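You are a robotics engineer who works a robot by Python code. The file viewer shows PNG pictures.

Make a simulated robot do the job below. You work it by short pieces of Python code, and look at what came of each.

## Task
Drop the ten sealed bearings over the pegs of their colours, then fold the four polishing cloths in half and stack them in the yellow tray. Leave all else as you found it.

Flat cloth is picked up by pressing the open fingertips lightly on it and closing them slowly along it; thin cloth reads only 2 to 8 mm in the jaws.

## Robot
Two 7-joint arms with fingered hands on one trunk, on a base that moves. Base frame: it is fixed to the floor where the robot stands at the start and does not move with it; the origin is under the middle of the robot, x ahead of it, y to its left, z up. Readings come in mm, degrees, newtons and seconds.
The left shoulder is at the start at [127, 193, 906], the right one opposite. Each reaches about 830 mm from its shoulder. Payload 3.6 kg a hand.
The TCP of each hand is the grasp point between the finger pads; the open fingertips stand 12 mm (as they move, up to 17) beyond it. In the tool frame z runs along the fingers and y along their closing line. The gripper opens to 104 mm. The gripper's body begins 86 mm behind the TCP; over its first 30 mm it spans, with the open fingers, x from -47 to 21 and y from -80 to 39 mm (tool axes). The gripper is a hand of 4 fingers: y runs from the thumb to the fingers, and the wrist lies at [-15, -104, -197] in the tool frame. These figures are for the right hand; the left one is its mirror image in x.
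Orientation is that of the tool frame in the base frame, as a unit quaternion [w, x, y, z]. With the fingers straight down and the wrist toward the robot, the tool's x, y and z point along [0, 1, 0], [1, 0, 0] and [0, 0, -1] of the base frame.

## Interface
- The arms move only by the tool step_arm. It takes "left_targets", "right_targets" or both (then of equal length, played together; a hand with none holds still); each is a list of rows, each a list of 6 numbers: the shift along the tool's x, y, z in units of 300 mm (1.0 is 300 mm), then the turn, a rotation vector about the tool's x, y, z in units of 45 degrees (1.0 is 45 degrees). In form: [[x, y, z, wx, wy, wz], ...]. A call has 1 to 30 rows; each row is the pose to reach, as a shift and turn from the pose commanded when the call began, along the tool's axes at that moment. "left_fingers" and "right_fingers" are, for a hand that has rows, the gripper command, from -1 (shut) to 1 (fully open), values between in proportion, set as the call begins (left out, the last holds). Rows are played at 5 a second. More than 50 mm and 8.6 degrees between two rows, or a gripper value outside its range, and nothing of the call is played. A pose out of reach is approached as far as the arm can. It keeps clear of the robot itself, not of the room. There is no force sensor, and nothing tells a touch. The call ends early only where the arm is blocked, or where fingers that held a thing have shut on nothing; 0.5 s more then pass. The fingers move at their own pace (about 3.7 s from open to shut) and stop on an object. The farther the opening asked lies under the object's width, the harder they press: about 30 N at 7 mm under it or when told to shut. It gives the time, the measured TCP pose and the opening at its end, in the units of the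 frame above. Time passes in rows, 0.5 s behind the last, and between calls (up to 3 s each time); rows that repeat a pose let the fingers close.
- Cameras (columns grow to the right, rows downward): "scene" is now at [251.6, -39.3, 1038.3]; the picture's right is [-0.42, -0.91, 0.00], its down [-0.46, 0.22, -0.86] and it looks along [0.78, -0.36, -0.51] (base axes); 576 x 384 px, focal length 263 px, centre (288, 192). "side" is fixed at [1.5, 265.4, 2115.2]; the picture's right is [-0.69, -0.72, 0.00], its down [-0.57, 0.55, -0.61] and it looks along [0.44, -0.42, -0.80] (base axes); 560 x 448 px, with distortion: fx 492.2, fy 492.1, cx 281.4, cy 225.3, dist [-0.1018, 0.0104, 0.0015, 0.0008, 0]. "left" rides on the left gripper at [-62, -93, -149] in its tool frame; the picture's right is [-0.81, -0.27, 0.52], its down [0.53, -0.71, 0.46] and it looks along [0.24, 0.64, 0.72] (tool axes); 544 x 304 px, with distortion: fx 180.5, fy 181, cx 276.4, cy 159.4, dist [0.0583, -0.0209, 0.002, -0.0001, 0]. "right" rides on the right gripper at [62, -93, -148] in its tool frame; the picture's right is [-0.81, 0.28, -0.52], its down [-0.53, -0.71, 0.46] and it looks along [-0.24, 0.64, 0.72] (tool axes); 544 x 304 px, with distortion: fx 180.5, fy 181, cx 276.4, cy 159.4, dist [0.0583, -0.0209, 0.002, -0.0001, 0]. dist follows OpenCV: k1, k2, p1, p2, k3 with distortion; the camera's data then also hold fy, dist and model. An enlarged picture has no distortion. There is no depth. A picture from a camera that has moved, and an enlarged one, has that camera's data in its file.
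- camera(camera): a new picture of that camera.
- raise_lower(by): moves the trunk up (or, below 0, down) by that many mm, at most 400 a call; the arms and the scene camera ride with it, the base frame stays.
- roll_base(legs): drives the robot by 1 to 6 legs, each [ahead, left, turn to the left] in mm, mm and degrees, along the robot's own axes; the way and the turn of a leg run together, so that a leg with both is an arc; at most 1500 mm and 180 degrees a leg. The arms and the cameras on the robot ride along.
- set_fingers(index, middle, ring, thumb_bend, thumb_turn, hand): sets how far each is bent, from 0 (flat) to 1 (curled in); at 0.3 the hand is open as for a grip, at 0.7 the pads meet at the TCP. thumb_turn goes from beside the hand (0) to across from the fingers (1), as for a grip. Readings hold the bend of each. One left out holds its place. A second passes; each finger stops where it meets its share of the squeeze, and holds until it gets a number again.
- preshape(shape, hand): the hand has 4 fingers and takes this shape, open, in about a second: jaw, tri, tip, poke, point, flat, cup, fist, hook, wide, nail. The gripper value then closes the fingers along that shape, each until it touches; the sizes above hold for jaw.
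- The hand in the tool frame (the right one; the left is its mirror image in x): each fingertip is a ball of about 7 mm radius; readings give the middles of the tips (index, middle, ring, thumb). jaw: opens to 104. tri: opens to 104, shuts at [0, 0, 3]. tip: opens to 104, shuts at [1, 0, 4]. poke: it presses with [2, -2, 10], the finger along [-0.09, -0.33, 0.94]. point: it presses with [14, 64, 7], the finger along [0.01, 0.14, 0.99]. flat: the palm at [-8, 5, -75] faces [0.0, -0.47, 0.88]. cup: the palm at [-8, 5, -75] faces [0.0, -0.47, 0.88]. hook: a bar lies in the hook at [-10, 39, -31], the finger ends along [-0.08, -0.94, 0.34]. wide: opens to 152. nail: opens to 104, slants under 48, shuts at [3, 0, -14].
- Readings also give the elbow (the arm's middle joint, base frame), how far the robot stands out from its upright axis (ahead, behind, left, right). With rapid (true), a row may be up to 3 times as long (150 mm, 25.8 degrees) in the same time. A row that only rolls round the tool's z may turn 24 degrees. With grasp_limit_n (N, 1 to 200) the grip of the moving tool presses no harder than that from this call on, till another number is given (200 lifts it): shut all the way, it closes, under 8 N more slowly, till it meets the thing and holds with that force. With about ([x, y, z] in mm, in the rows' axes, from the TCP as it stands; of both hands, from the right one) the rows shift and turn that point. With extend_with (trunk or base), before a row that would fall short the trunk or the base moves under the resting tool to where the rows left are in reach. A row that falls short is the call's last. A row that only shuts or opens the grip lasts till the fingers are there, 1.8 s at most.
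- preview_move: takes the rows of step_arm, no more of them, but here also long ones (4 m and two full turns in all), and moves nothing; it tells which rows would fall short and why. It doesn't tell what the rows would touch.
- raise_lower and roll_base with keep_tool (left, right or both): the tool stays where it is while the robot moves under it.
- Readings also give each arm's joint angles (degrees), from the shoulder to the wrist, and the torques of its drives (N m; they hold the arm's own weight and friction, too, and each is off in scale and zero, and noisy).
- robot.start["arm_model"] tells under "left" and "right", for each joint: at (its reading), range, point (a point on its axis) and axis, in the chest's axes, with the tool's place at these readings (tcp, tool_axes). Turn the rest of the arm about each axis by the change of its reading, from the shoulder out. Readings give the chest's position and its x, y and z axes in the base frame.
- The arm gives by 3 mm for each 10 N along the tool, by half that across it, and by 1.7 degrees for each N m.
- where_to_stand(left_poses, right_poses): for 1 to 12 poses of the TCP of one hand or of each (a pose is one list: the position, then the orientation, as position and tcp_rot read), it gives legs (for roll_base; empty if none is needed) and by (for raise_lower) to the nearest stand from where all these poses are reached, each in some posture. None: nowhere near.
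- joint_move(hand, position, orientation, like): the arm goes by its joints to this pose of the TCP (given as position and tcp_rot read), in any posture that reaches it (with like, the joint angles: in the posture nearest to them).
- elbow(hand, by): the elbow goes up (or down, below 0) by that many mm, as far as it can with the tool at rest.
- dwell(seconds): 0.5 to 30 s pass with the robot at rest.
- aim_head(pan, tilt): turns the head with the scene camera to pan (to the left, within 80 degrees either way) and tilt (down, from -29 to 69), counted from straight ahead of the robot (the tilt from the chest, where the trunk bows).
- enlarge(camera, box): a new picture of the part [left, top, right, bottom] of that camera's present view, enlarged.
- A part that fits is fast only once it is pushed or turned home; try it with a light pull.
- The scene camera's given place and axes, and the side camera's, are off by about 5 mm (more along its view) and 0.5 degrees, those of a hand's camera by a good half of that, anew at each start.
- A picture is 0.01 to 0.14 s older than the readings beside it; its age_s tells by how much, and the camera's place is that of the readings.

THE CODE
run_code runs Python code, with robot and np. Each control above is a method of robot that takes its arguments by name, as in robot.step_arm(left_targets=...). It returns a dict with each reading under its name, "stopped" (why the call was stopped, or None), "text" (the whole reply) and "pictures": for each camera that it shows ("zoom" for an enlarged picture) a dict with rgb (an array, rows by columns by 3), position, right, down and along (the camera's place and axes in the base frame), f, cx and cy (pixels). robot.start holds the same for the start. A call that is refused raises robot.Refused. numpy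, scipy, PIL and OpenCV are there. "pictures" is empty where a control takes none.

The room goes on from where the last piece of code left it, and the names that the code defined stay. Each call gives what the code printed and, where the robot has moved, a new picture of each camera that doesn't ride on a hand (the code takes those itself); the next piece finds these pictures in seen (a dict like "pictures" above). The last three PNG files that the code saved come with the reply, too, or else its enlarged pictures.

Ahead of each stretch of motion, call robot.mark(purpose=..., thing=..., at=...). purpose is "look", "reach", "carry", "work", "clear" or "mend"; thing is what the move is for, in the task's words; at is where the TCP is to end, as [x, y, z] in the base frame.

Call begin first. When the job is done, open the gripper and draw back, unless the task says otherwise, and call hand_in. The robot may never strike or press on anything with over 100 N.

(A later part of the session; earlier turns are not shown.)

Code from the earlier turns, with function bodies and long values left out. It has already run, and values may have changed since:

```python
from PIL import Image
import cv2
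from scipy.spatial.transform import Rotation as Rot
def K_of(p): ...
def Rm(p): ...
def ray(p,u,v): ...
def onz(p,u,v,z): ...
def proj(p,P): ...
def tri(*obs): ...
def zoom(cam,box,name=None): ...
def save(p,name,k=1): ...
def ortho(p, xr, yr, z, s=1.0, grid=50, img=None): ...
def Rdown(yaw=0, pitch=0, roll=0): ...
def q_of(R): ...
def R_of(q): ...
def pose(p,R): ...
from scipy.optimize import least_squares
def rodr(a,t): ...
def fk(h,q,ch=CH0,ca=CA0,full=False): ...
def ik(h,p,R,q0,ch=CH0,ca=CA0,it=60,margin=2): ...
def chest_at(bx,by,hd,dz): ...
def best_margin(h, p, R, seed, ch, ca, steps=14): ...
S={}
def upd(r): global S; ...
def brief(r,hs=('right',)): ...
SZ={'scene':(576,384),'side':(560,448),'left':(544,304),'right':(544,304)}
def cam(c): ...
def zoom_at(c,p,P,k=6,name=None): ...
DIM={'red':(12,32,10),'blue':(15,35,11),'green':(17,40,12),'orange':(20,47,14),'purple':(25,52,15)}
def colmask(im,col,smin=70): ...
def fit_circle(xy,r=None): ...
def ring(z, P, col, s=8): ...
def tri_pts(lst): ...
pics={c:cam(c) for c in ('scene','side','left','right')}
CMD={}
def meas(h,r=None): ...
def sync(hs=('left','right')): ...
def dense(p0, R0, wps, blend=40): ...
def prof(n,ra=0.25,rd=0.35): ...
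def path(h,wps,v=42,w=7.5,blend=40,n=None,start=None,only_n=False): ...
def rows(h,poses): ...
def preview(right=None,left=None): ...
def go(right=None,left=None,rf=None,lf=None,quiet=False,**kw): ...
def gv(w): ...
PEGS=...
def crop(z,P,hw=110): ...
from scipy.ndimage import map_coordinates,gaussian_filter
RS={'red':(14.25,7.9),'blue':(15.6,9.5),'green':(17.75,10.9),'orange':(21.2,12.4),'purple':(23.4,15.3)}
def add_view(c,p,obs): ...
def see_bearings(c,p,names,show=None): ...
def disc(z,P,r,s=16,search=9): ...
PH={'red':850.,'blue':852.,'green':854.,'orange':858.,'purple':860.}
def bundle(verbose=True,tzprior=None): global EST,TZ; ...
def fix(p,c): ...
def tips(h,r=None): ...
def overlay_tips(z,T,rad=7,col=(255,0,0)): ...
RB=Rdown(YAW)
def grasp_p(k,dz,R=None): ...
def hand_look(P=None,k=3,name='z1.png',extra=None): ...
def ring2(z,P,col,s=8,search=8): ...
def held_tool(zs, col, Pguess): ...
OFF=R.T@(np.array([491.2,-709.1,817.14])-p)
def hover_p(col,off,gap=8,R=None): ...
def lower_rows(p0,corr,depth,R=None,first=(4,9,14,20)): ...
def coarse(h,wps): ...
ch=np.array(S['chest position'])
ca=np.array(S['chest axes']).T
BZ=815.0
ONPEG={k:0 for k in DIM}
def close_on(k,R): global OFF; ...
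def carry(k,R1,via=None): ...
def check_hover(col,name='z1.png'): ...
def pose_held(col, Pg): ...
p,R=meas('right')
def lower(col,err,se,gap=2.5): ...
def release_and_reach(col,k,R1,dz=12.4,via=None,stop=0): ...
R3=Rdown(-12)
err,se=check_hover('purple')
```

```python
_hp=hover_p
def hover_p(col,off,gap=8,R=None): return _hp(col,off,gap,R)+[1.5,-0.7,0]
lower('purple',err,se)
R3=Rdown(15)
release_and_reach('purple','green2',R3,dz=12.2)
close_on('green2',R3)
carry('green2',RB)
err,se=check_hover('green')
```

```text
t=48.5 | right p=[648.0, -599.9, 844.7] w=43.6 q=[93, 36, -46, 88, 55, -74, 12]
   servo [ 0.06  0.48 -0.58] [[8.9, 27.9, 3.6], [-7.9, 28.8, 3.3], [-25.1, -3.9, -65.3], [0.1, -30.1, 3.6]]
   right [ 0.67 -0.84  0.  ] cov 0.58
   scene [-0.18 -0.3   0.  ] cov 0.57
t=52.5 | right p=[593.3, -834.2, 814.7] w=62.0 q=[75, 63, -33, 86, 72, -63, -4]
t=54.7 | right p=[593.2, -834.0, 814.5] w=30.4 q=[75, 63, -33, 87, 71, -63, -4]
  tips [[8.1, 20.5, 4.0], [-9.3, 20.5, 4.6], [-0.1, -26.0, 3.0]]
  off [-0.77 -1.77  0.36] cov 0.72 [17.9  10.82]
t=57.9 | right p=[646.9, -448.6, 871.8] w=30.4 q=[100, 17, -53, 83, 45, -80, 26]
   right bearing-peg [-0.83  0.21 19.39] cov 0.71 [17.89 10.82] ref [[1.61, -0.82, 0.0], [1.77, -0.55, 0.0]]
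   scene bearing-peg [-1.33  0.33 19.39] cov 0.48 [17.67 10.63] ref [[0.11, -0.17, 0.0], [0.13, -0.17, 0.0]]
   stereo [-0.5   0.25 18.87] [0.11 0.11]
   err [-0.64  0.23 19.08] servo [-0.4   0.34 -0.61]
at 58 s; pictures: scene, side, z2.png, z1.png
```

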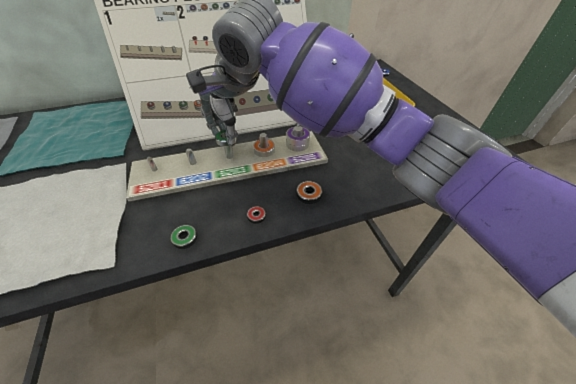

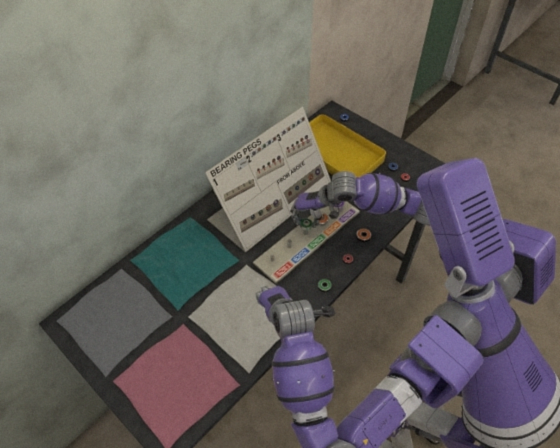

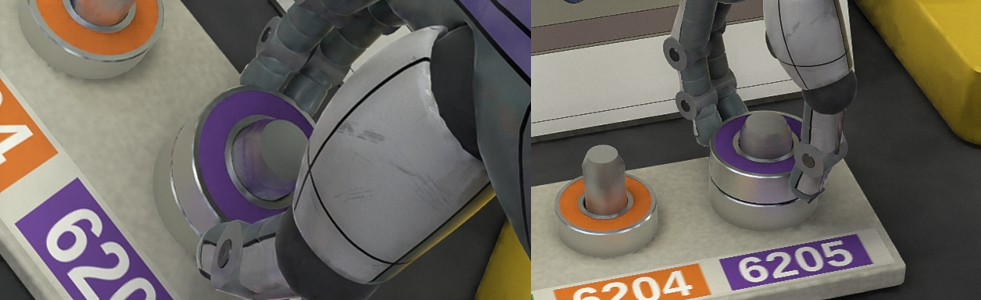

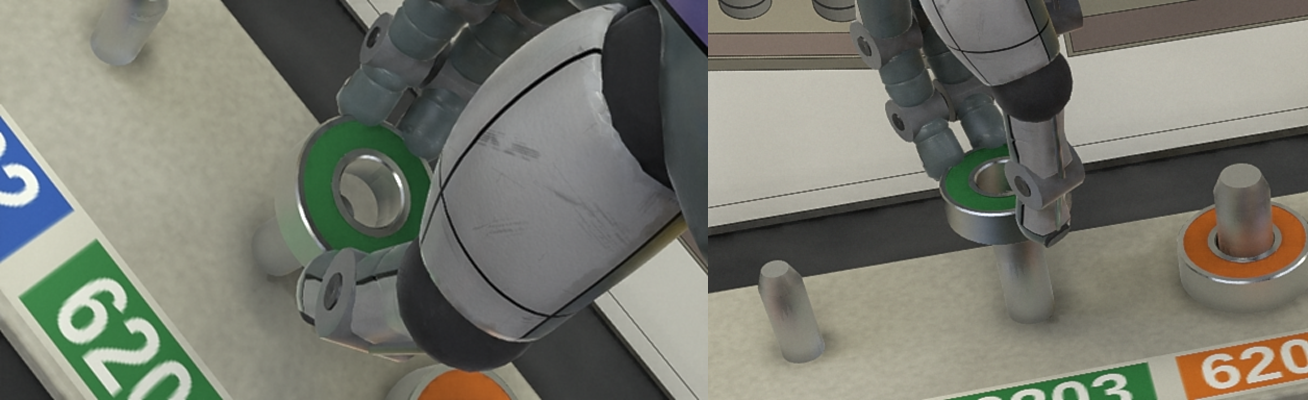

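```python
lower('green',err,se)
R3=Rdown(32)
print(best_margin('right',(574,-893,815),R3,[76,79,-40,61,111,-63,-53],ch,ca))
release_and_reach('green','red2',R3,dz=11.0)
print(meas('right')[0]-CMD['right'][0],S['right_fingertips'],S['right_joint torques'])
close_on('red2',R3)
zs=hand_look(k=4)
```

```text
t=59.7 | right p=[647.8, -448.5, 830.4] w=29.6 q=[96, 17, -55, 82, 43, -76, 25]
   servo [ 0.07  0.51 -0.38] [[8.1, 20.5, 4.0], [-9.3, 20.5, 4.6], [-24.8, -3.7, -66.5], [-0.1, -26.0, 3.0]]
   right [ 2.29 -0.38  0.  ] cov 0.46
   scene [0.89 0.41 0.  ] cov 0.36
(np.float64(57.11832482860774), array([100.356,  71.761, -67.941,  70.861, 106.882, -57.202, -41.485]))
t=65.1 | right p=[573.1, -893.9, 813.1] w=49.6 q=[77, 64, -30, 70, 90, -69, -40]
[-0.019  0.059 -0.035] [[8.4, 31.8, 4.3], [-8.8, 31.6, 4.2], [-25.4, -7.0, -55.7], [-0.3, -33.8, 3.3]] [11.67, 9.96, 6.28, 2.56, 0.38, 0.57, 0.04]
t=67.2 | right p=[573.1, -893.9, 813.0] w=22.4 q=[77, 64, -30, 70, 90, -69, -40]
  tips [[8.9, 16.5, 4.1], [-8.8, 17.2, 4.1], [0.5, -21.8, 3.1]]
  off [-2.15 -1.44  0.86] cov 0.67 [14.52  7.9 ]
at 67 s; pictures: scene, side, z2.png, z1.png
```

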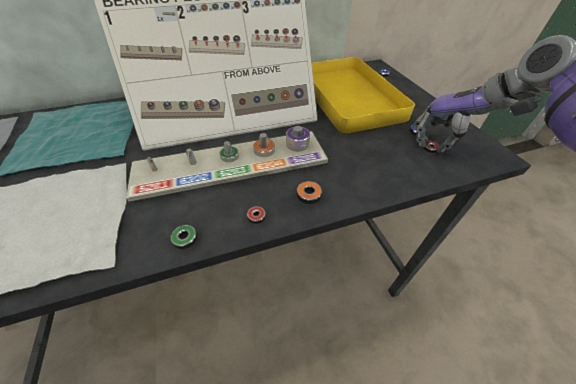

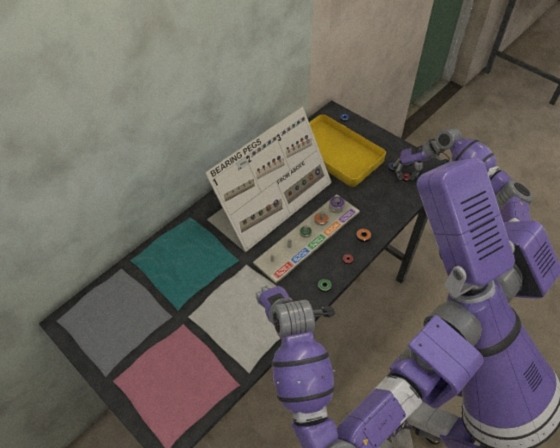

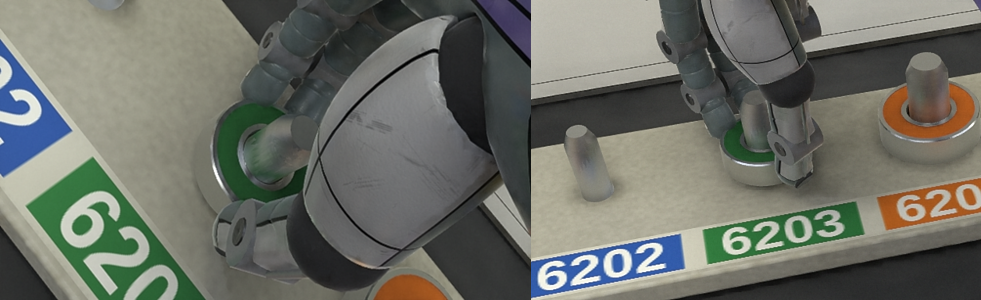

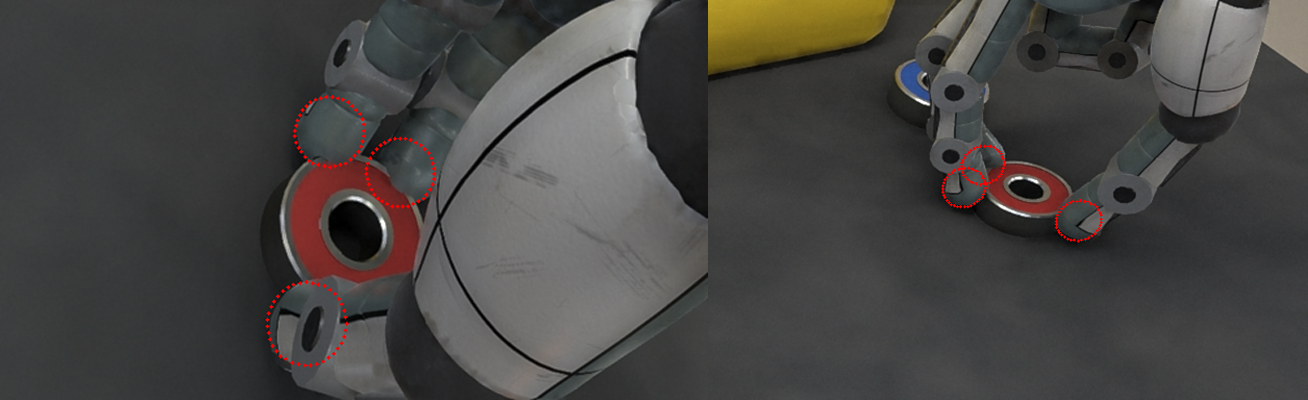

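```python
R4=Rdown(32)
r=robot.preview_move(right_targets=rows('right',[(np.array(p,float),R4) for p in [(574,-893,890),(642,-298,890),(642,-298,828)]]));print(r['text'])
if 'every row' in r['text']:
    carry('red2',R4)
    err,se=check_hover('red');print(S['right_elbow'])
```

```text
every row is in reach
right fingertips at the last pose, as now bent (base frame): [[651.0, -282.0, 824.0], [662.0, -296.0, 825.0], [649.0, -323.0, 891.0], [623.0, -310.0, 825.0]]
t=71.8 | right p=[643.6, -296.0, 867.2] w=20.8 q=[110, -3, -67, 61, 49, -70, 28]
   right bearing-peg [-0.64  0.74 18.45] cov 0.62 [14.45  8.01] ref [[2.23, -0.46, 0.0]]
   scene bearing-peg [-1.76  0.82 18.45] cov 0.26 [13.68  7.27] ref [[0.22, -0.09, 0.0], [0.12, 0.01, 0.0]]
   stereo [-0.51  0.97 17.86] [0.35 0.35]
   err [-0.56  0.88 18.1 ] servo [0.24 0.27 0.46]
[392.0, -592.0, 1010.0]
at 72 s; pictures: scene, side, z1.png
```

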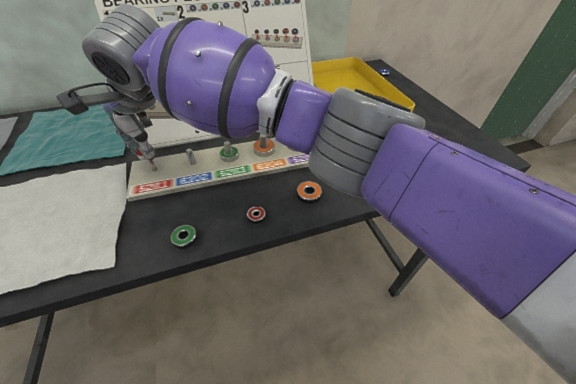

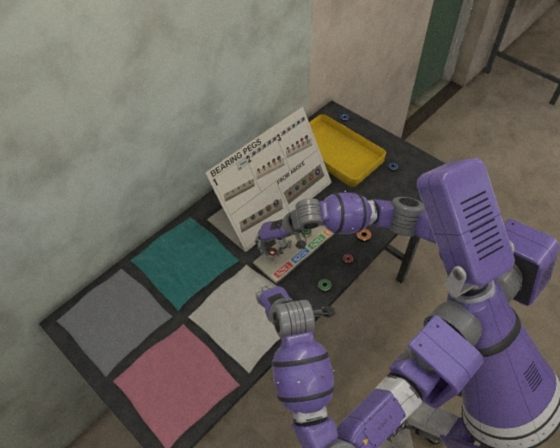

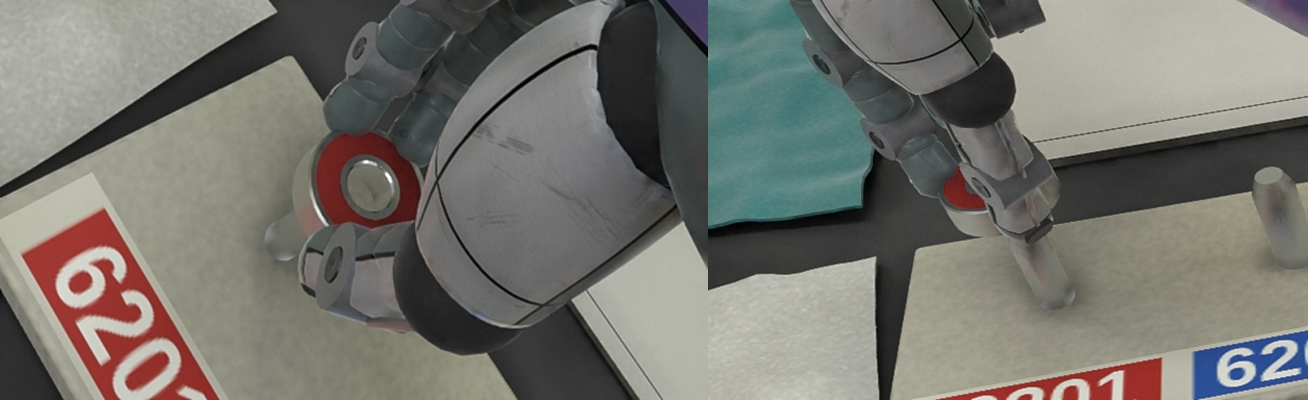

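```python
lower('red',err,se)
R3=Rdown(25)
r=robot.preview_move(right_targets=rows('right',[(np.array(p,float),R3) for p in [(642,-298,890),(468,-354,885),(468,-354,814),(468,-354,885),(644,-450,890),(644,-450,840),(644,-450,890),(483,-478,885),(483,-478,813),(483,-478,885),(642,-298,890)]]));print(r['text'])
assert 'every row' in r['text']
release_and_reach('red','green1',R3,dz=11.6)
close_on('green1',R3)
carry('green1',RB)
err,se=check_hover('green')
```

```text
t=73.7 | right p=[643.9, -296.1, 829.0] w=20.6 q=[111, -1, -76, 60, 53, -63, 31]
   servo [-0.14  0.91  0.74] [[9.3, 16.6, 4.5], [-8.8, 17.2, 4.1], [-24.8, -3.8, -66.4], [0.0, -21.0, 3.0]]
   right [ 1.97 -0.44  0.  ] cov 0.55
   scene [ 0.16 -0.02  0.  ] cov 0.30
every row is in reach
right fingertips at the last pose, as now bent (base frame): [[653.0, -283.0, 885.0], [662.0, -299.0, 887.0], [649.0, -322.0, 956.0], [623.0, -307.0, 887.0]]
t=77.7 | right p=[466.8, -353.7, 813.7] w=58.2 q=[104, 17, -82, 115, 38, -86, 68]
t=79.8 | right p=[466.9, -353.7, 813.8] w=31.8 q=[104, 17, -82, 115, 38, -86, 68]
  tips [[8.8, 22.1, 3.4], [-9.2, 22.4, 4.3], [-0.3, -25.0, 3.6]]
  off [-1.17 -0.9  -0.33] cov 0.78 [17.84 10.85]
t=81.9 | right p=[646.6, -449.0, 871.6] w=32.0 q=[111, 23, -71, 83, 56, -71, 34]
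   right bearing-peg [ 0.3  -0.06 19.88] cov 0.70 [17.92 10.8 ] ref [[1.69, -0.64, 0.0], [1.86, -0.49, 0.0]]
   scene bearing-peg [ 0.01  0.03 19.88] cov 0.51 [17.77 10.68] ref [[0.33, -0.16, 0.0], [0.33, -0.15, 0.0]]
   stereo [ 0.48 -0.03 19.59] [0.07 0.07]
   err [ 0.41 -0.04 19.71] servo [ 0.26 -0.04 -0.12]
at 82 s; pictures: scene, side, z2.png, z1.png
```

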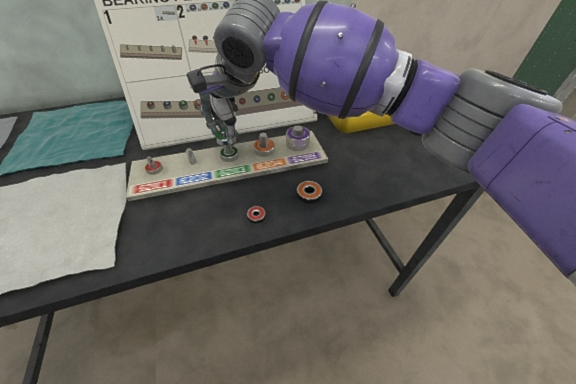

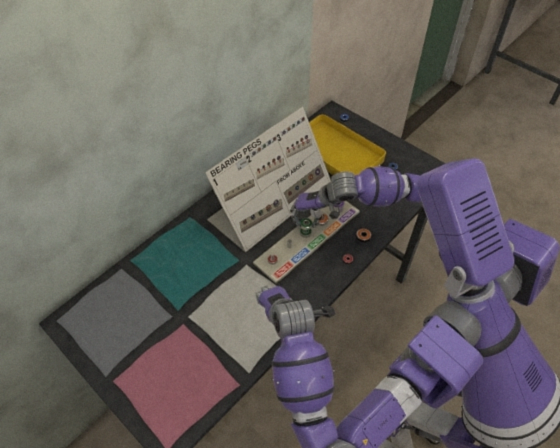

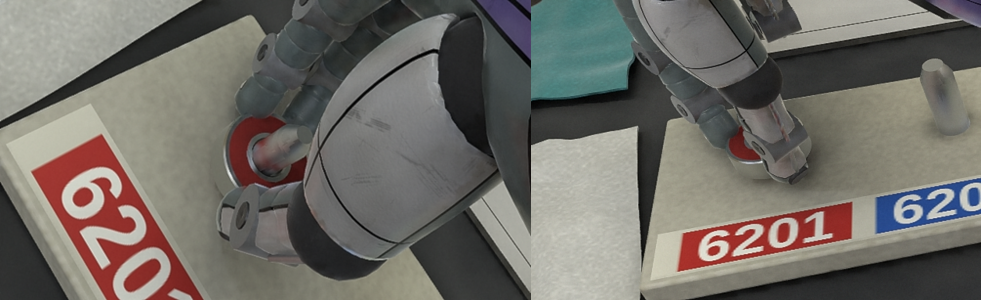

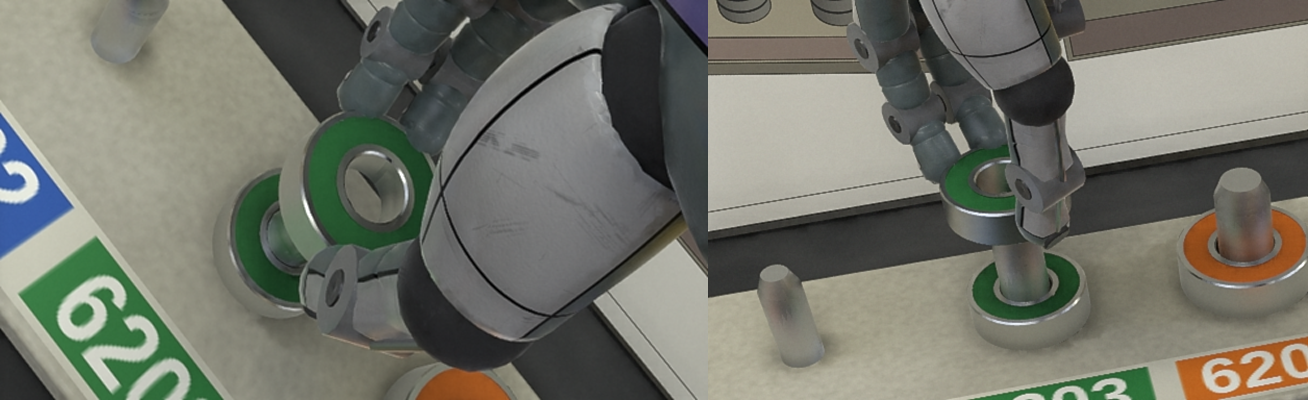

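```python
lower('green',err,se)
R3=Rdown(30)
release_and_reach('green','red1',R3,dz=11.0)
close_on('red1',R3)
carry('red1',R3)
err,se=check_hover('red')
```

```text
t=83.3 | right p=[646.0, -449.0, 841.6] w=32.0 q=[109, 23, -73, 83, 55, -67, 34]
   servo [-0.06 -0.06  0.14] [[8.8, 22.1, 3.4], [-9.2, 22.4, 4.3], [-24.9, -4.5, -66.2], [-0.3, -25.0, 3.6]]
   right [ 1.65 -0.73  0.  ] cov 0.57
   scene [ 0.42 -0.19  0.  ] cov 0.43
t=87.2 | right p=[481.8, -477.6, 813.5] w=49.2 q=[100, 41, -75, 125, 45, -75, 52]
t=89.3 | right p=[481.7, -477.6, 813.5] w=21.8 q=[100, 41, -75, 125, 45, -75, 52]
  tips [[8.7, 16.3, 3.0], [-9.5, 17.5, 3.7], [0.4, -21.1, 3.2]]
  off [-1.04 -1.6   1.37] cov 0.75 [14.28  7.94]
t=91.8 | right p=[644.1, -297.0, 867.3] w=17.6 q=[114, -2, -74, 61, 54, -67, 33]
   right bearing-peg [-5.52 -3.02 18.06] cov 0.37 [14.91  8.4 ] ref [[2.17, -0.3, 0.0]]
   scene bearing-peg [-5.25 -3.07 18.06] cov 0.19 [14.22  7.56] ref [[0.13, -0.12, 0.0], [0.06, -0.05, 0.0]]
   err [-5.52 -3.02 18.06] servo [-0.05  0.15  0.05]
at 92 s; pictures: scene, side, z2.png, z1.png
```

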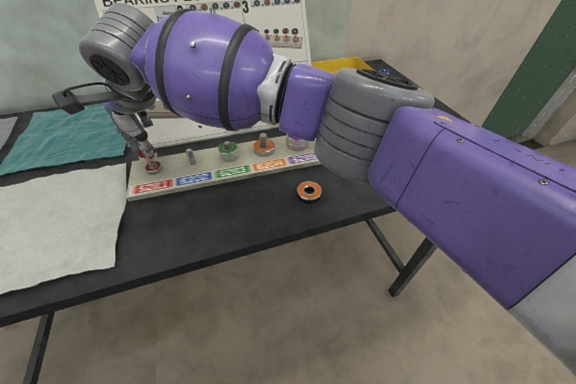

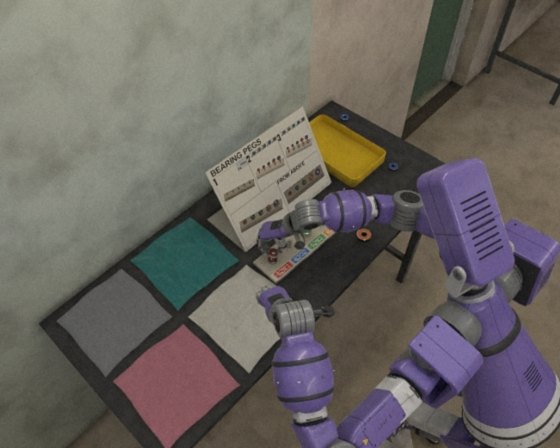

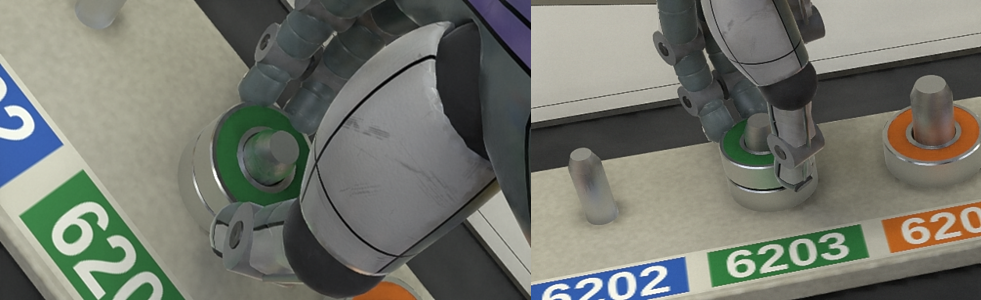

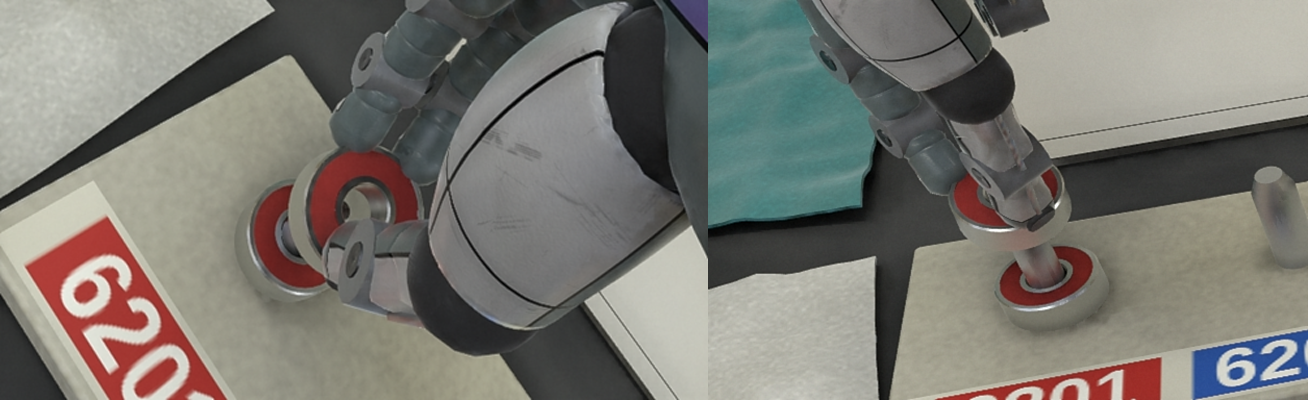

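```python
print(S['right_fingertips'],S['right_bend'])
P=np.r_[PEGS['red'],855];ims=[];ZZ={}
for c,k in (('right',6),('scene',10),('left',10),('side',20)):
    pc=fix(cam(c),c);z=fix(zoom_at(c,pc,P,k),c);ZZ[c]=z
    im=z['rgb'].copy()
    for zz,cl in ((PH['red'],(0,255,255)),):
        th=np.linspace(0,2*np.pi,24)
        for u,v in proj(z,np.c_[P[0]+2.85*np.cos(th),P[1]+2.85*np.sin(th),np.full(24,zz)]): cv2.circle(im,(int(u),int(v)),1,cl,-1)
    ims.append(cv2.resize(im,(660,int(660*im.shape[0]/im.shape[1])),interpolation=cv2.INTER_CUBIC))
    print(c,z['rgb'].shape)
H=max(i.shape[0] for i in ims)
ims=[cv2.copyMakeBorder(i,0,H-i.shape[0],0,0,0) for i in ims]
Image.fromarray(np.vstack([np.hstack(ims[:2]),np.hstack(ims[2:])])).save('z1.png')
```

```text
[[8.9, 12.6, 3.3], [-9.4, 14.0, 2.6], [-25.8, -5.0, -64.8], [-1.5, -18.2, 1.5]] [0.66, 0.65, 1.0, 0.62, 1.0]
right (307, 544, 3)
scene (384, 576, 3)
left (307, 544, 3)
side (445, 560, 3)
at 92 s; pictures: z1.png
```

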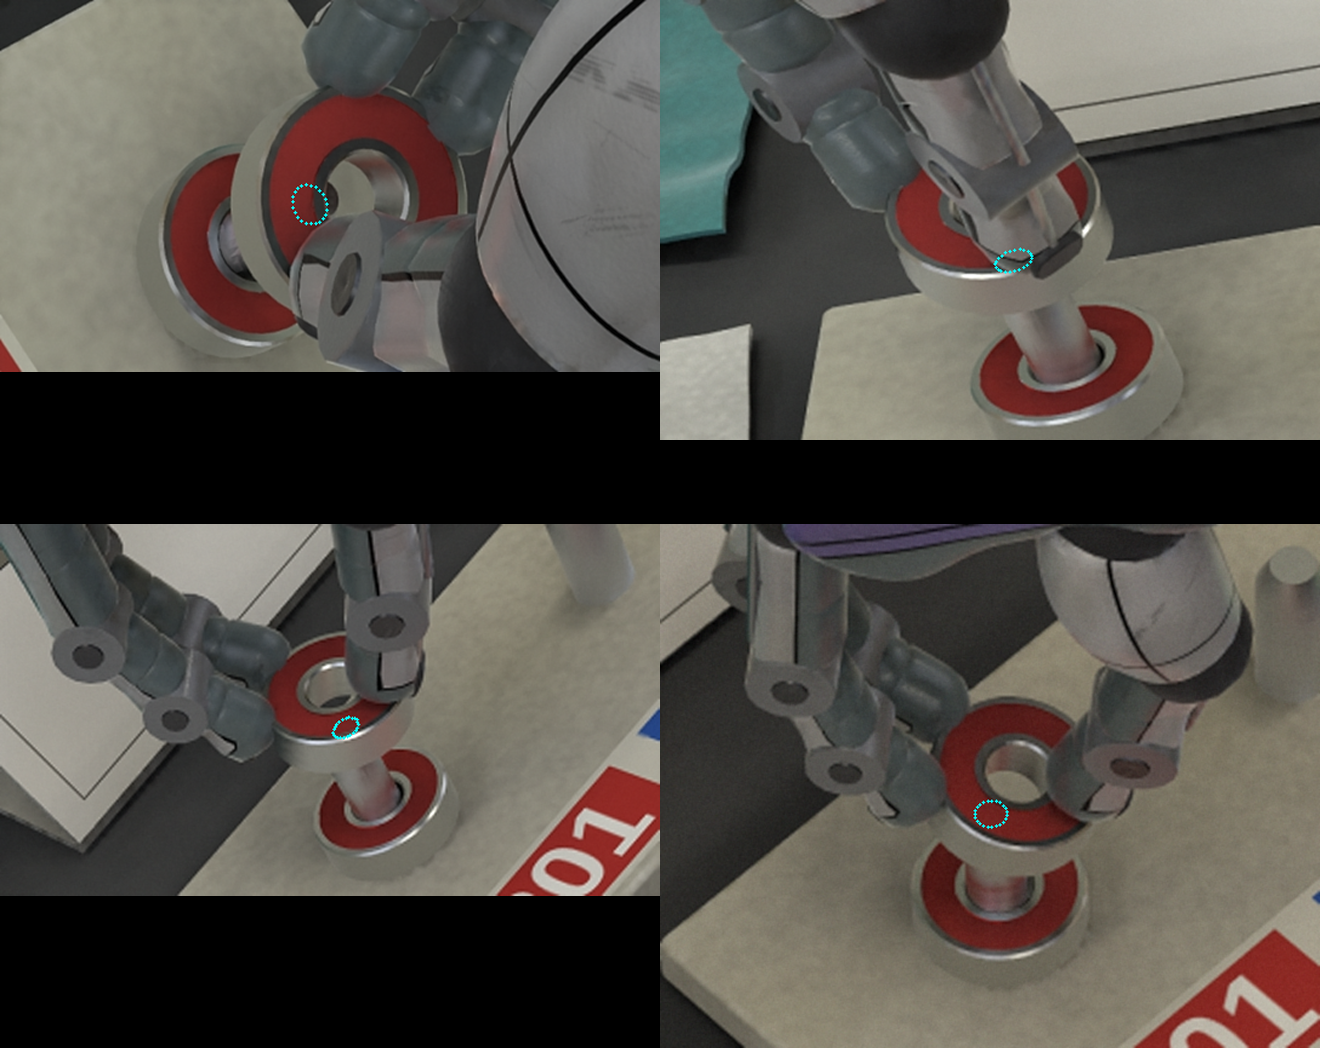

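```python
def refshift(c,pc,col):
    ds=[]
    for k2 in sorted(PEGS,key=lambda q:np.linalg.norm(PEGS[q]-PEGS[col]))[1:3]:
        P=np.r_[PEGS[k2],PH[k2]];u,v=proj(pc,P)[0]
        if not(10<u<SZ[c][0]-10 and 10<v<SZ[c][1]-10): continue
        q=disc(fix(zoom_at(c,pc,P,6 if c!='side' else 20),c),P,DIM[k2][0]/2-3.15,search=4)
        if q['res']<0.15 and abs(q['r']-(DIM[k2][0]/2-3.15))<0.25: ds.append(q['c']-P)
    print(c,np.round(ds,2).tolist());return np.mean(ds,0) if ds else np.zeros(3)
from scipy.ndimage import distance_transform_edt
def fit3d(ZZ,col,C0,n0=(0,0),name='z1.png',shift=None):
    data=[]
    for c,z in ZZ.items():
        z=dict(z)
        if shift: z['position']=z['position']-shift[c]
        m=colmask(z['rgb'],col,90).astype(np.uint8);e=cv2.morphologyEx(m,cv2.MORPH_GRADIENT,np.ones((2,2),np.uint8))
        sd=distance_transform_edt(m==0)-distance_transform_edt(m==1)
        data.append((c,z,gaussian_filter(sd,1.0),z['f']/np.linalg.norm(C0-z['position'])))
    th=np.linspace(0,2*np.pi,72,endpoint=False)
    def pts(a):
        Rr=Rot.from_rotvec([a[3],a[4],0],degrees=True).as_matrix()
        return np.vstack([a[:3]+np.c_[r_*np.cos(th),r_*np.sin(th),0*th]@Rr.T for r_ in RS[col]])
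    def f(a):
        X=pts(a);res=[]
        for c,z,sd,sc in data:
            uv=proj(z,X);res.append(map_coordinates(sd,[uv[:,1],uv[:,0]],order=1,mode='nearest')/sc)
        return np.concatenate(res)
    best=None;rg=np.random.default_rng(1)
    for t in range(40):
        a=np.r_[C0,n0]+rg.normal(size=5)*[1.5,1.5,2,8,8]*(t>0)
        for fs in (0.8,0.25): a=least_squares(f,a,loss='arctan',f_scale=fs,x_scale=[1,1,1,4,4],max_nfev=25).x
        cost=np.minimum(np.abs(f(a)),0.4).mean()
        if best is None or cost<best[0]: best=(cost,a)
    a=best[1];ims=[]
    for c,z,sd,sc in data:
        im=z['rgb'].copy()
        for u,v in proj(z,pts(a)): cv2.circle(im,(int(round(u)),int(round(v))),1,(0,255,255),-1)
        ims.append(cv2.resize(im,(660,440)))
    while len(ims)<4: ims.append(ims[0]*0)
    Image.fromarray(np.vstack([np.hstack(ims[:2]),np.hstack(ims[2:])])).save(name)
    n=Rot.from_rotvec([a[3],a[4],0],degrees=True).apply([0,0,1]);print(best[0],a.round(2),n.round(3));return a[:3],n
SH={c:refshift(c,fix(cam(c),c),'red') for c in ZZ}
C,nrm=fit3d(ZZ,'red',np.array([640,-298,861.]),(6,-12),shift=SH)
print('top centre',C-np.r_[PEGS['red'],PH['red']],'bottom centre',C-10*nrm-np.r_[PEGS['red'],PH['red']])
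```

```text
right [[2.17, -0.3, 0.0]]
scene [[0.14, -0.11, 0.0], [0.06, -0.04, 0.0]]
left [[-0.13, 2.32, 0.0], [0.07, 2.75, 0.0]]
side [[-0.55, -0.27, 0.0]]
0.24343349286417293 [ 637.81 -300.8   863.28    7.34  -10.29] [-0.178 -0.127  0.976]
top centre [-3.966 -2.638 15.406] bottom centre [-2.185 -1.368  5.648]
at 92 s; pictures: z1.png
```

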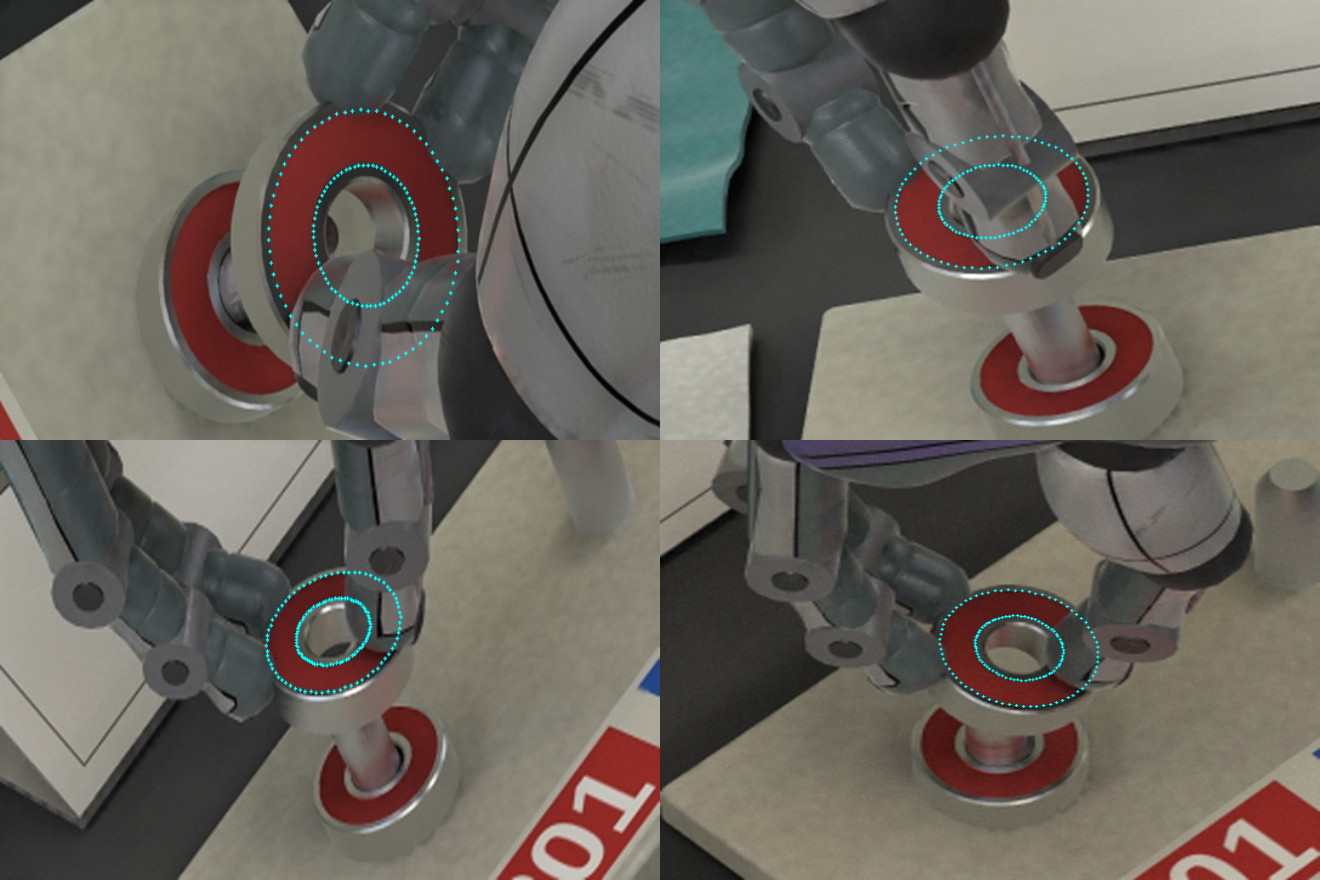

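```python
p0,R0=CMD['right'];Cb=C-10*nrm
ax=np.cross(nrm,[0,0,1.]);ang=np.arcsin(np.linalg.norm(ax));ax/=np.linalg.norm(ax)
def lev(fr,zb):
    Rr=Rot.from_rotvec(ax*ang*fr).as_matrix();return (np.r_[PEGS['red'],zb]+Rr@(p0-Cb),Rr@R0)
top=PH['red']
seq=[lev(0.3,top+3),lev(0.6,top+0.5),lev(0.9,top-2.5),lev(1,top-6),lev(1,top-11),lev(1,top-16),lev(1,BZ+10+2.5)]
r=robot.preview_move(right_targets=rows('right',seq));print(r['text'])
if 'every row' in r['text']:
    robot.mark(purpose='carry',thing='red bearing',at=seq[-1][0].tolist())
    r=go(right=seq);print(r['right_fingertips'],meas('right')[0]-CMD['right'][0])
    P=np.r_[PEGS['red'],838]
    ZZ={c:fix(zoom_at(c,fix(cam(c),c),P,k),c) for c,k in (('right',6),('scene',10),('left',10),('side',20))}
    Image.fromarray(np.vstack([np.hstack([cv2.resize(ZZ[c]['rgb'],(660,440)) for c in cs]) for cs in (('right','scene'),('left','side'))])).save('z1.png')
```

```text
every row is in reach
right fingertips at the last pose, as now bent (base frame): [[654.0, -281.0, 834.0], [664.0, -296.0, 834.0], [668.0, -310.0, 905.0], [633.0, -304.0, 842.0]]
t=93.4 | right p=[648.6, -293.9, 840.2] w=17.6 q=[119, -18, -78, 27, 68, -68, 15]
[[8.9, 12.6, 3.3], [-9.4, 14.0, 2.6], [-25.8, -5.0, -64.8], [-1.5, -18.2, 1.5]] [-0.075  0.215  0.424]
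at 93 s; pictures: scene, side, z1.png
```

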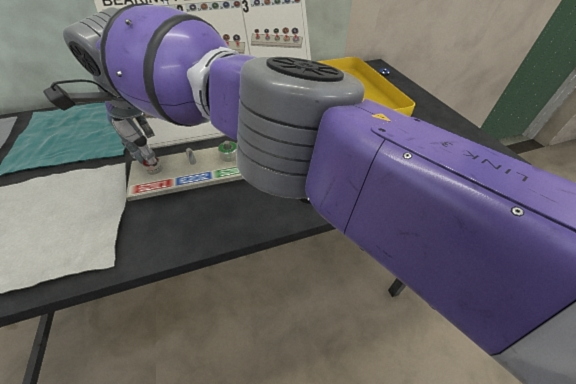

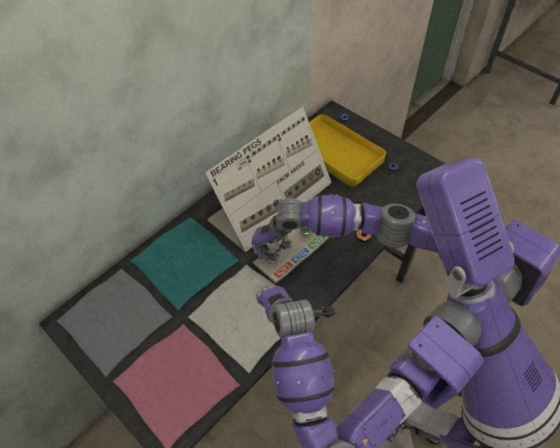

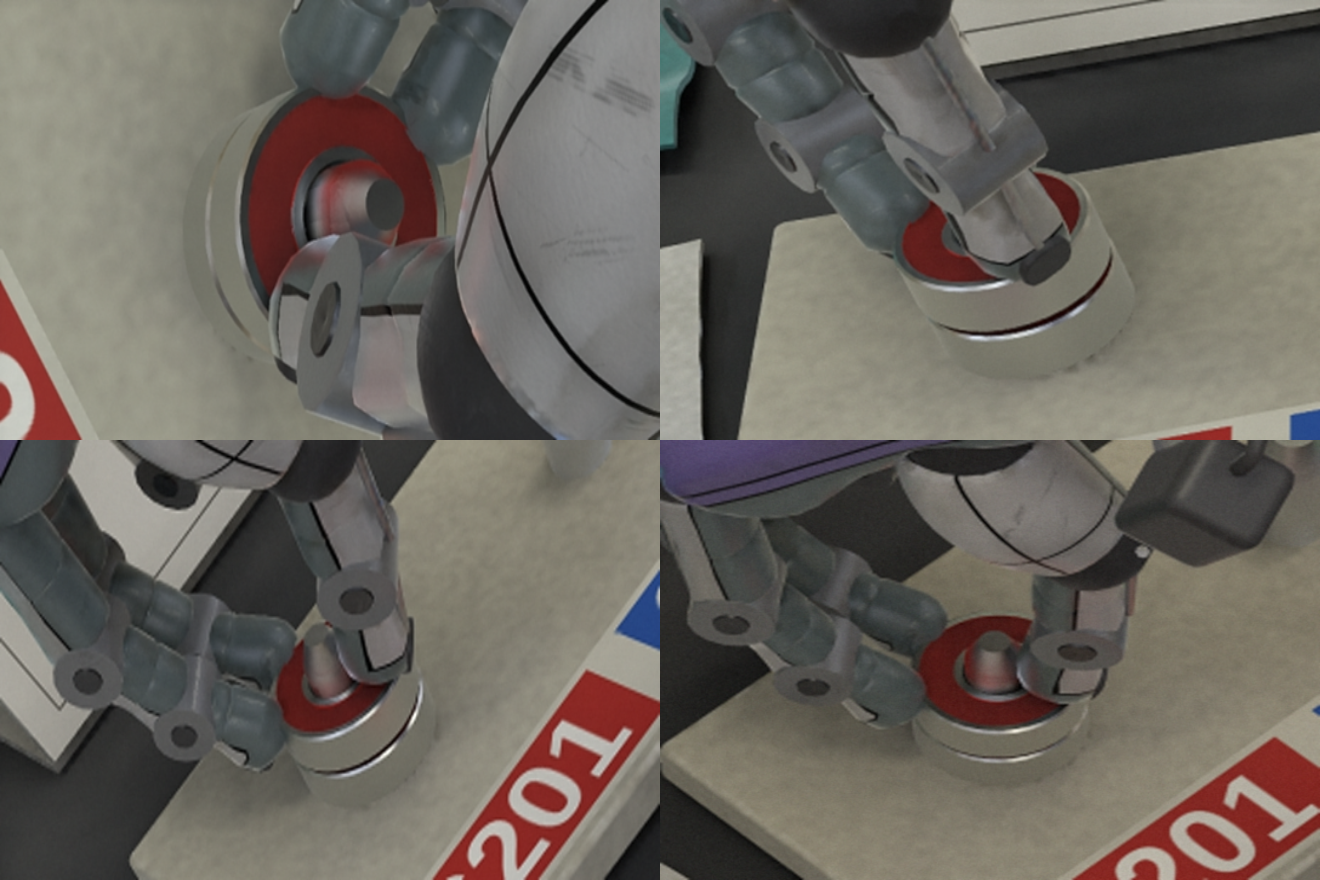

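```python
ONPEG['red']=2
p0,R0=CMD['right'];R3=Rdown(25);g=grasp_p('orange1',12.2,R3)
robot.mark(purpose='reach',thing='orange bearing',at=g.tolist())
wps=[(np.array([p0[0]-4,p0[1]-2,892.]),Rdown(30,3)),(np.array([g[0],g[1],883.]),R3),(g,R3)]
r=go(right=[(p0,R0)]*4+path('right',wps,v=44,blend=[20,40]),rf=gv(65))
close_on('orange1',R3)
carry('orange1',RB)
err,se=check_hover('orange')
```

```text
t=98.2 | right p=[507.6, -584.6, 814.6] w=66.2 q=[110, 60, -86, 123, 53, -59, 47]
t=100.4 | right p=[507.5, -584.6, 814.7] w=38.4 q=[110, 60, -86, 123, 53, -59, 47]
  tips [[9.1, 24.7, 4.7], [-8.5, 25.7, 4.1], [-0.2, -28.7, 2.6]]
  off [-0.07 -1.55 -1.44] cov 0.76 [21.28 12.38]
t=102.2 | right p=[649.3, -525.0, 876.2] w=37.2 q=[120, 35, -84, 87, 68, -61, 31]
   right bearing-peg [ 0.54  0.42 21.77] cov 0.70 [21.3  12.34] ref [[1.51, -0.86, 0.0], [1.24, -1.0, 0.0]]
   scene bearing-peg [ 0.23  0.38 21.77] cov 0.62 [21.34 12.3 ] ref [[0.24, -0.04, 0.0], [0.26, -0.17, 0.0]]
   stereo [ 0.82  0.34 21.38] [0.04 0.04]
   err [ 0.71  0.37 21.53] servo [ 0.23  0.38 -0.22]
at 102 s; pictures: scene, side, z1.png
```

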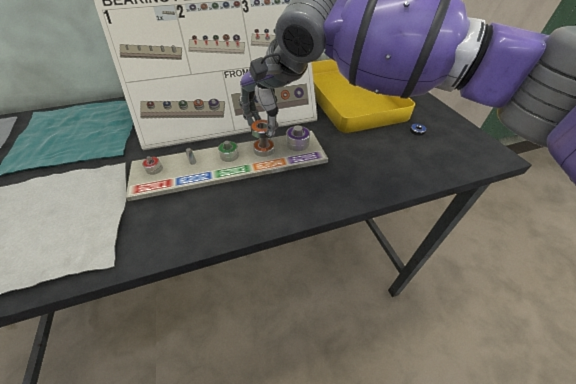

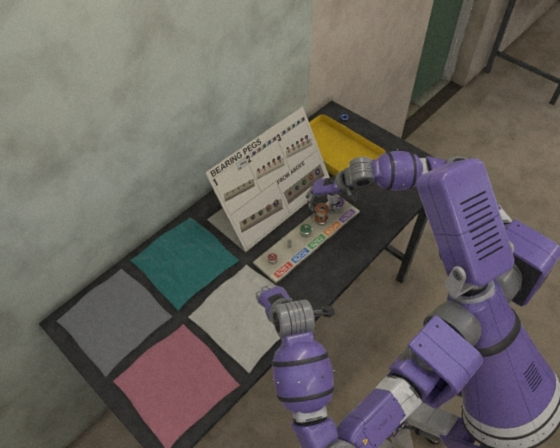

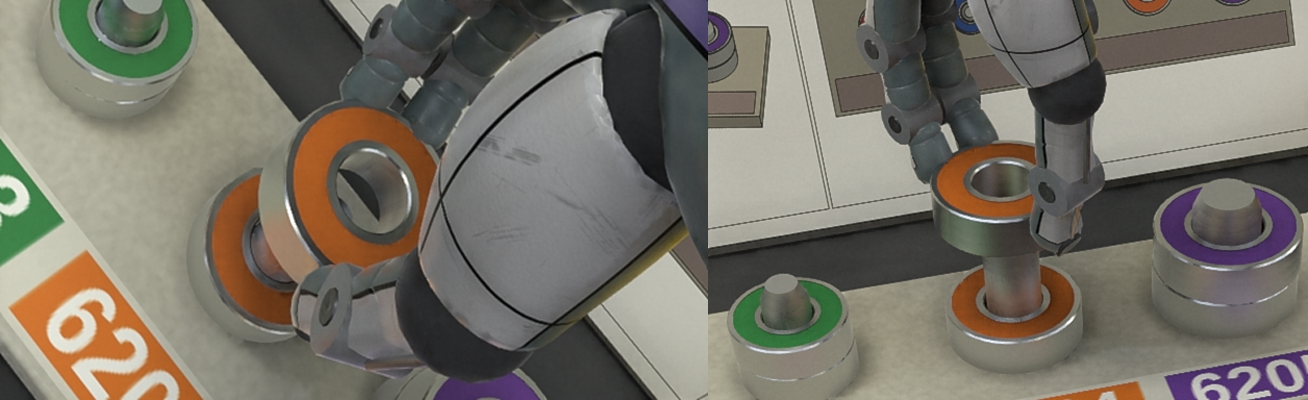

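```python
lower('orange',err,se)
fp={c:fix(pics[c],c) for c in pics}
Image.fromarray(np.vstack([np.hstack([ortho(fp[c],(600,1050),(-1030,-650),zz,1.1,50) for c in ('scene','left','right')]) for zz in (802,847)])).save('z1.png')
```

```text
t=103.7 | right p=[648.5, -525.7, 844.0] w=37.2 q=[117, 35, -84, 87, 65, -58, 32]
   servo [ 0.02 -0.14 -0.53] [[9.1, 24.7, 4.7], [-9.1, 24.1, 3.4], [-25.5, -4.6, -64.9], [1.7, -28.6, 3.6]]
   right [ 0.72 -1.02  0.  ] cov 0.64
   scene [-0.5  -0.44  0.  ] cov 0.50
at 104 s; pictures: scene, side, z2.png, z1.png
```

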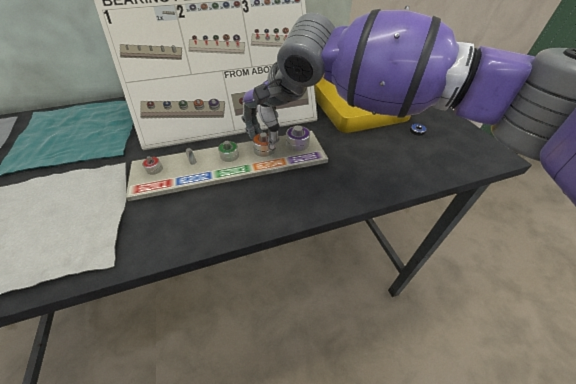

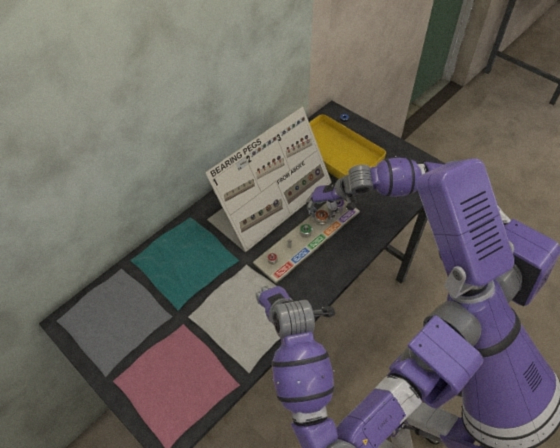

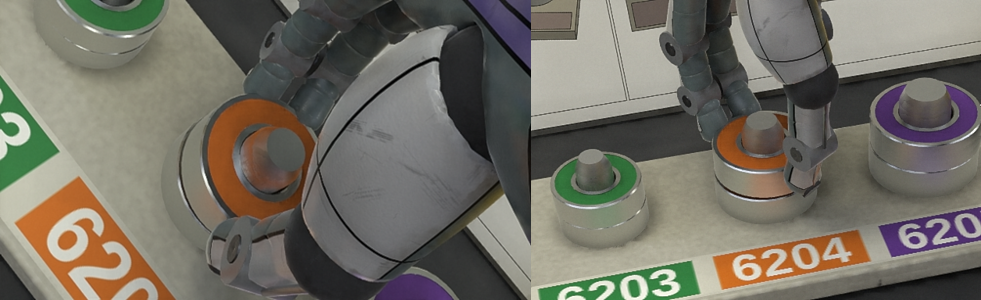

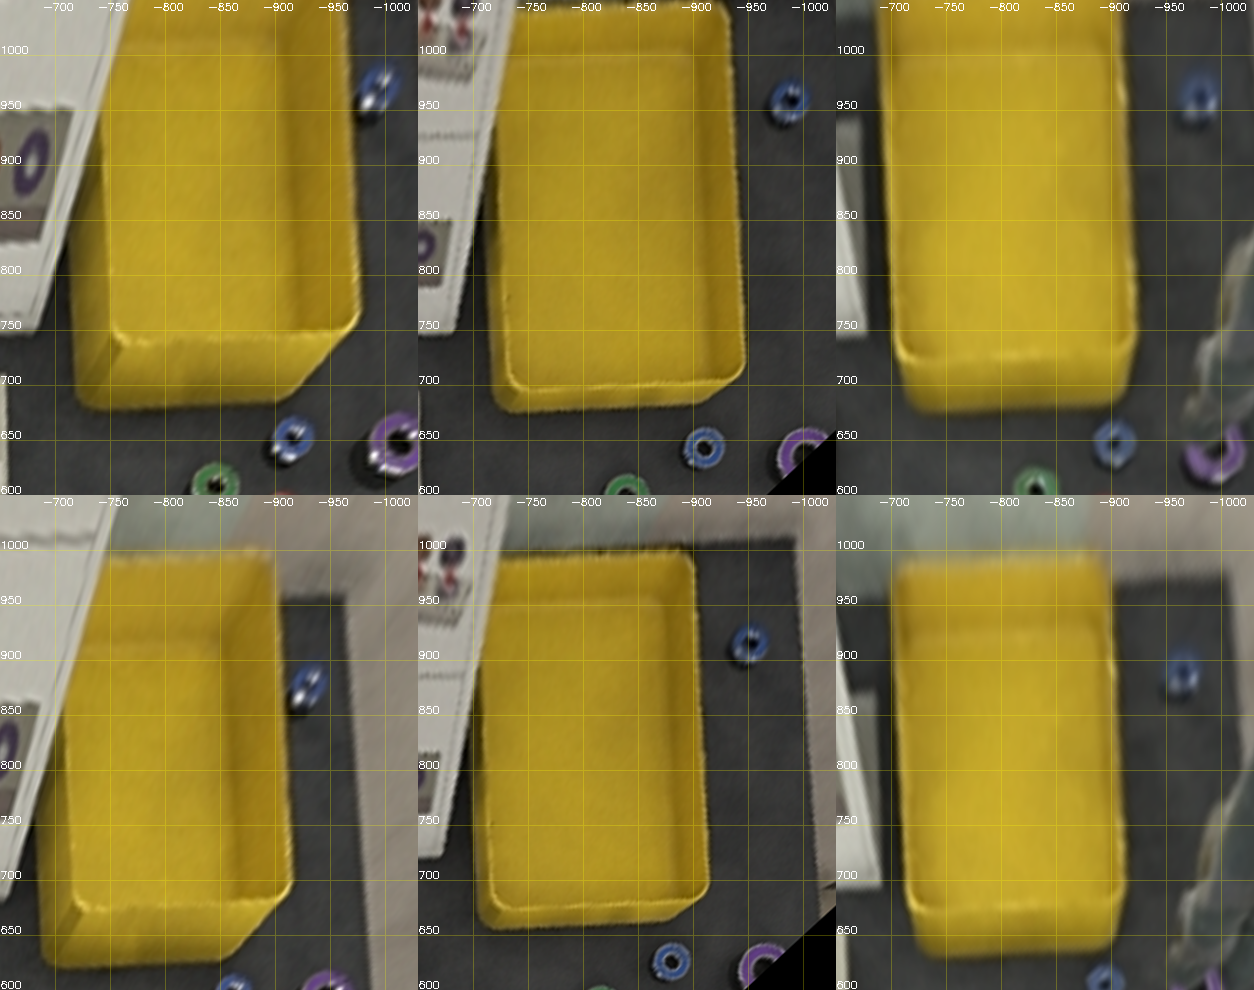

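```python
R3=Rdown(-47,-1.0)
r=robot.preview_move(right_targets=rows('right',[(np.array([648,-525,895.]),RB),(np.array([637,-903,885.]),R3),(np.array([637,-903,812.]),R3),(np.array([637,-903,885.]),R3),(np.array([643,-374,890.]),RB)]));print(r['text'])
assert 'every row' in r['text']
p0,R0=CMD['right'];g=grasp_p('blue1',10.6,R3)
robot.mark(purpose='reach',thing='blue bearing',at=g.tolist())
wps=[(np.array([p0[0],p0[1],897.]),R0),(np.array([g[0]-6,g[1],890.]),R3),(g+[0,0,45],R3),(g,R3)]
r=go(right=[(p0,R0)]*3+path('right',wps,v=44,blend=[22,25,10]),rf=gv(54))
print(meas('right')[0]-g,r['right_fingertips'])
zs=hand_look(k=2.5)
```

```text
every row is in reach
right fingertips at the last pose, as now bent (base frame): [[662.0, -355.0, 886.0], [669.0, -372.0, 886.0], [650.0, -398.0, 955.0], [616.0, -385.0, 887.0]]
t=108.9 | right p=[636.9, -901.9, 812.9] w=54.2 q=[116, 59, -88, 74, 53, -69, 71]
[-0.192  0.529  0.151] [[8.0, 34.6, 3.5], [-9.3, 33.4, 4.2], [-24.8, -7.0, -55.3], [-0.4, -34.8, 3.3]]
at 109 s; pictures: scene, side, z1.png
```

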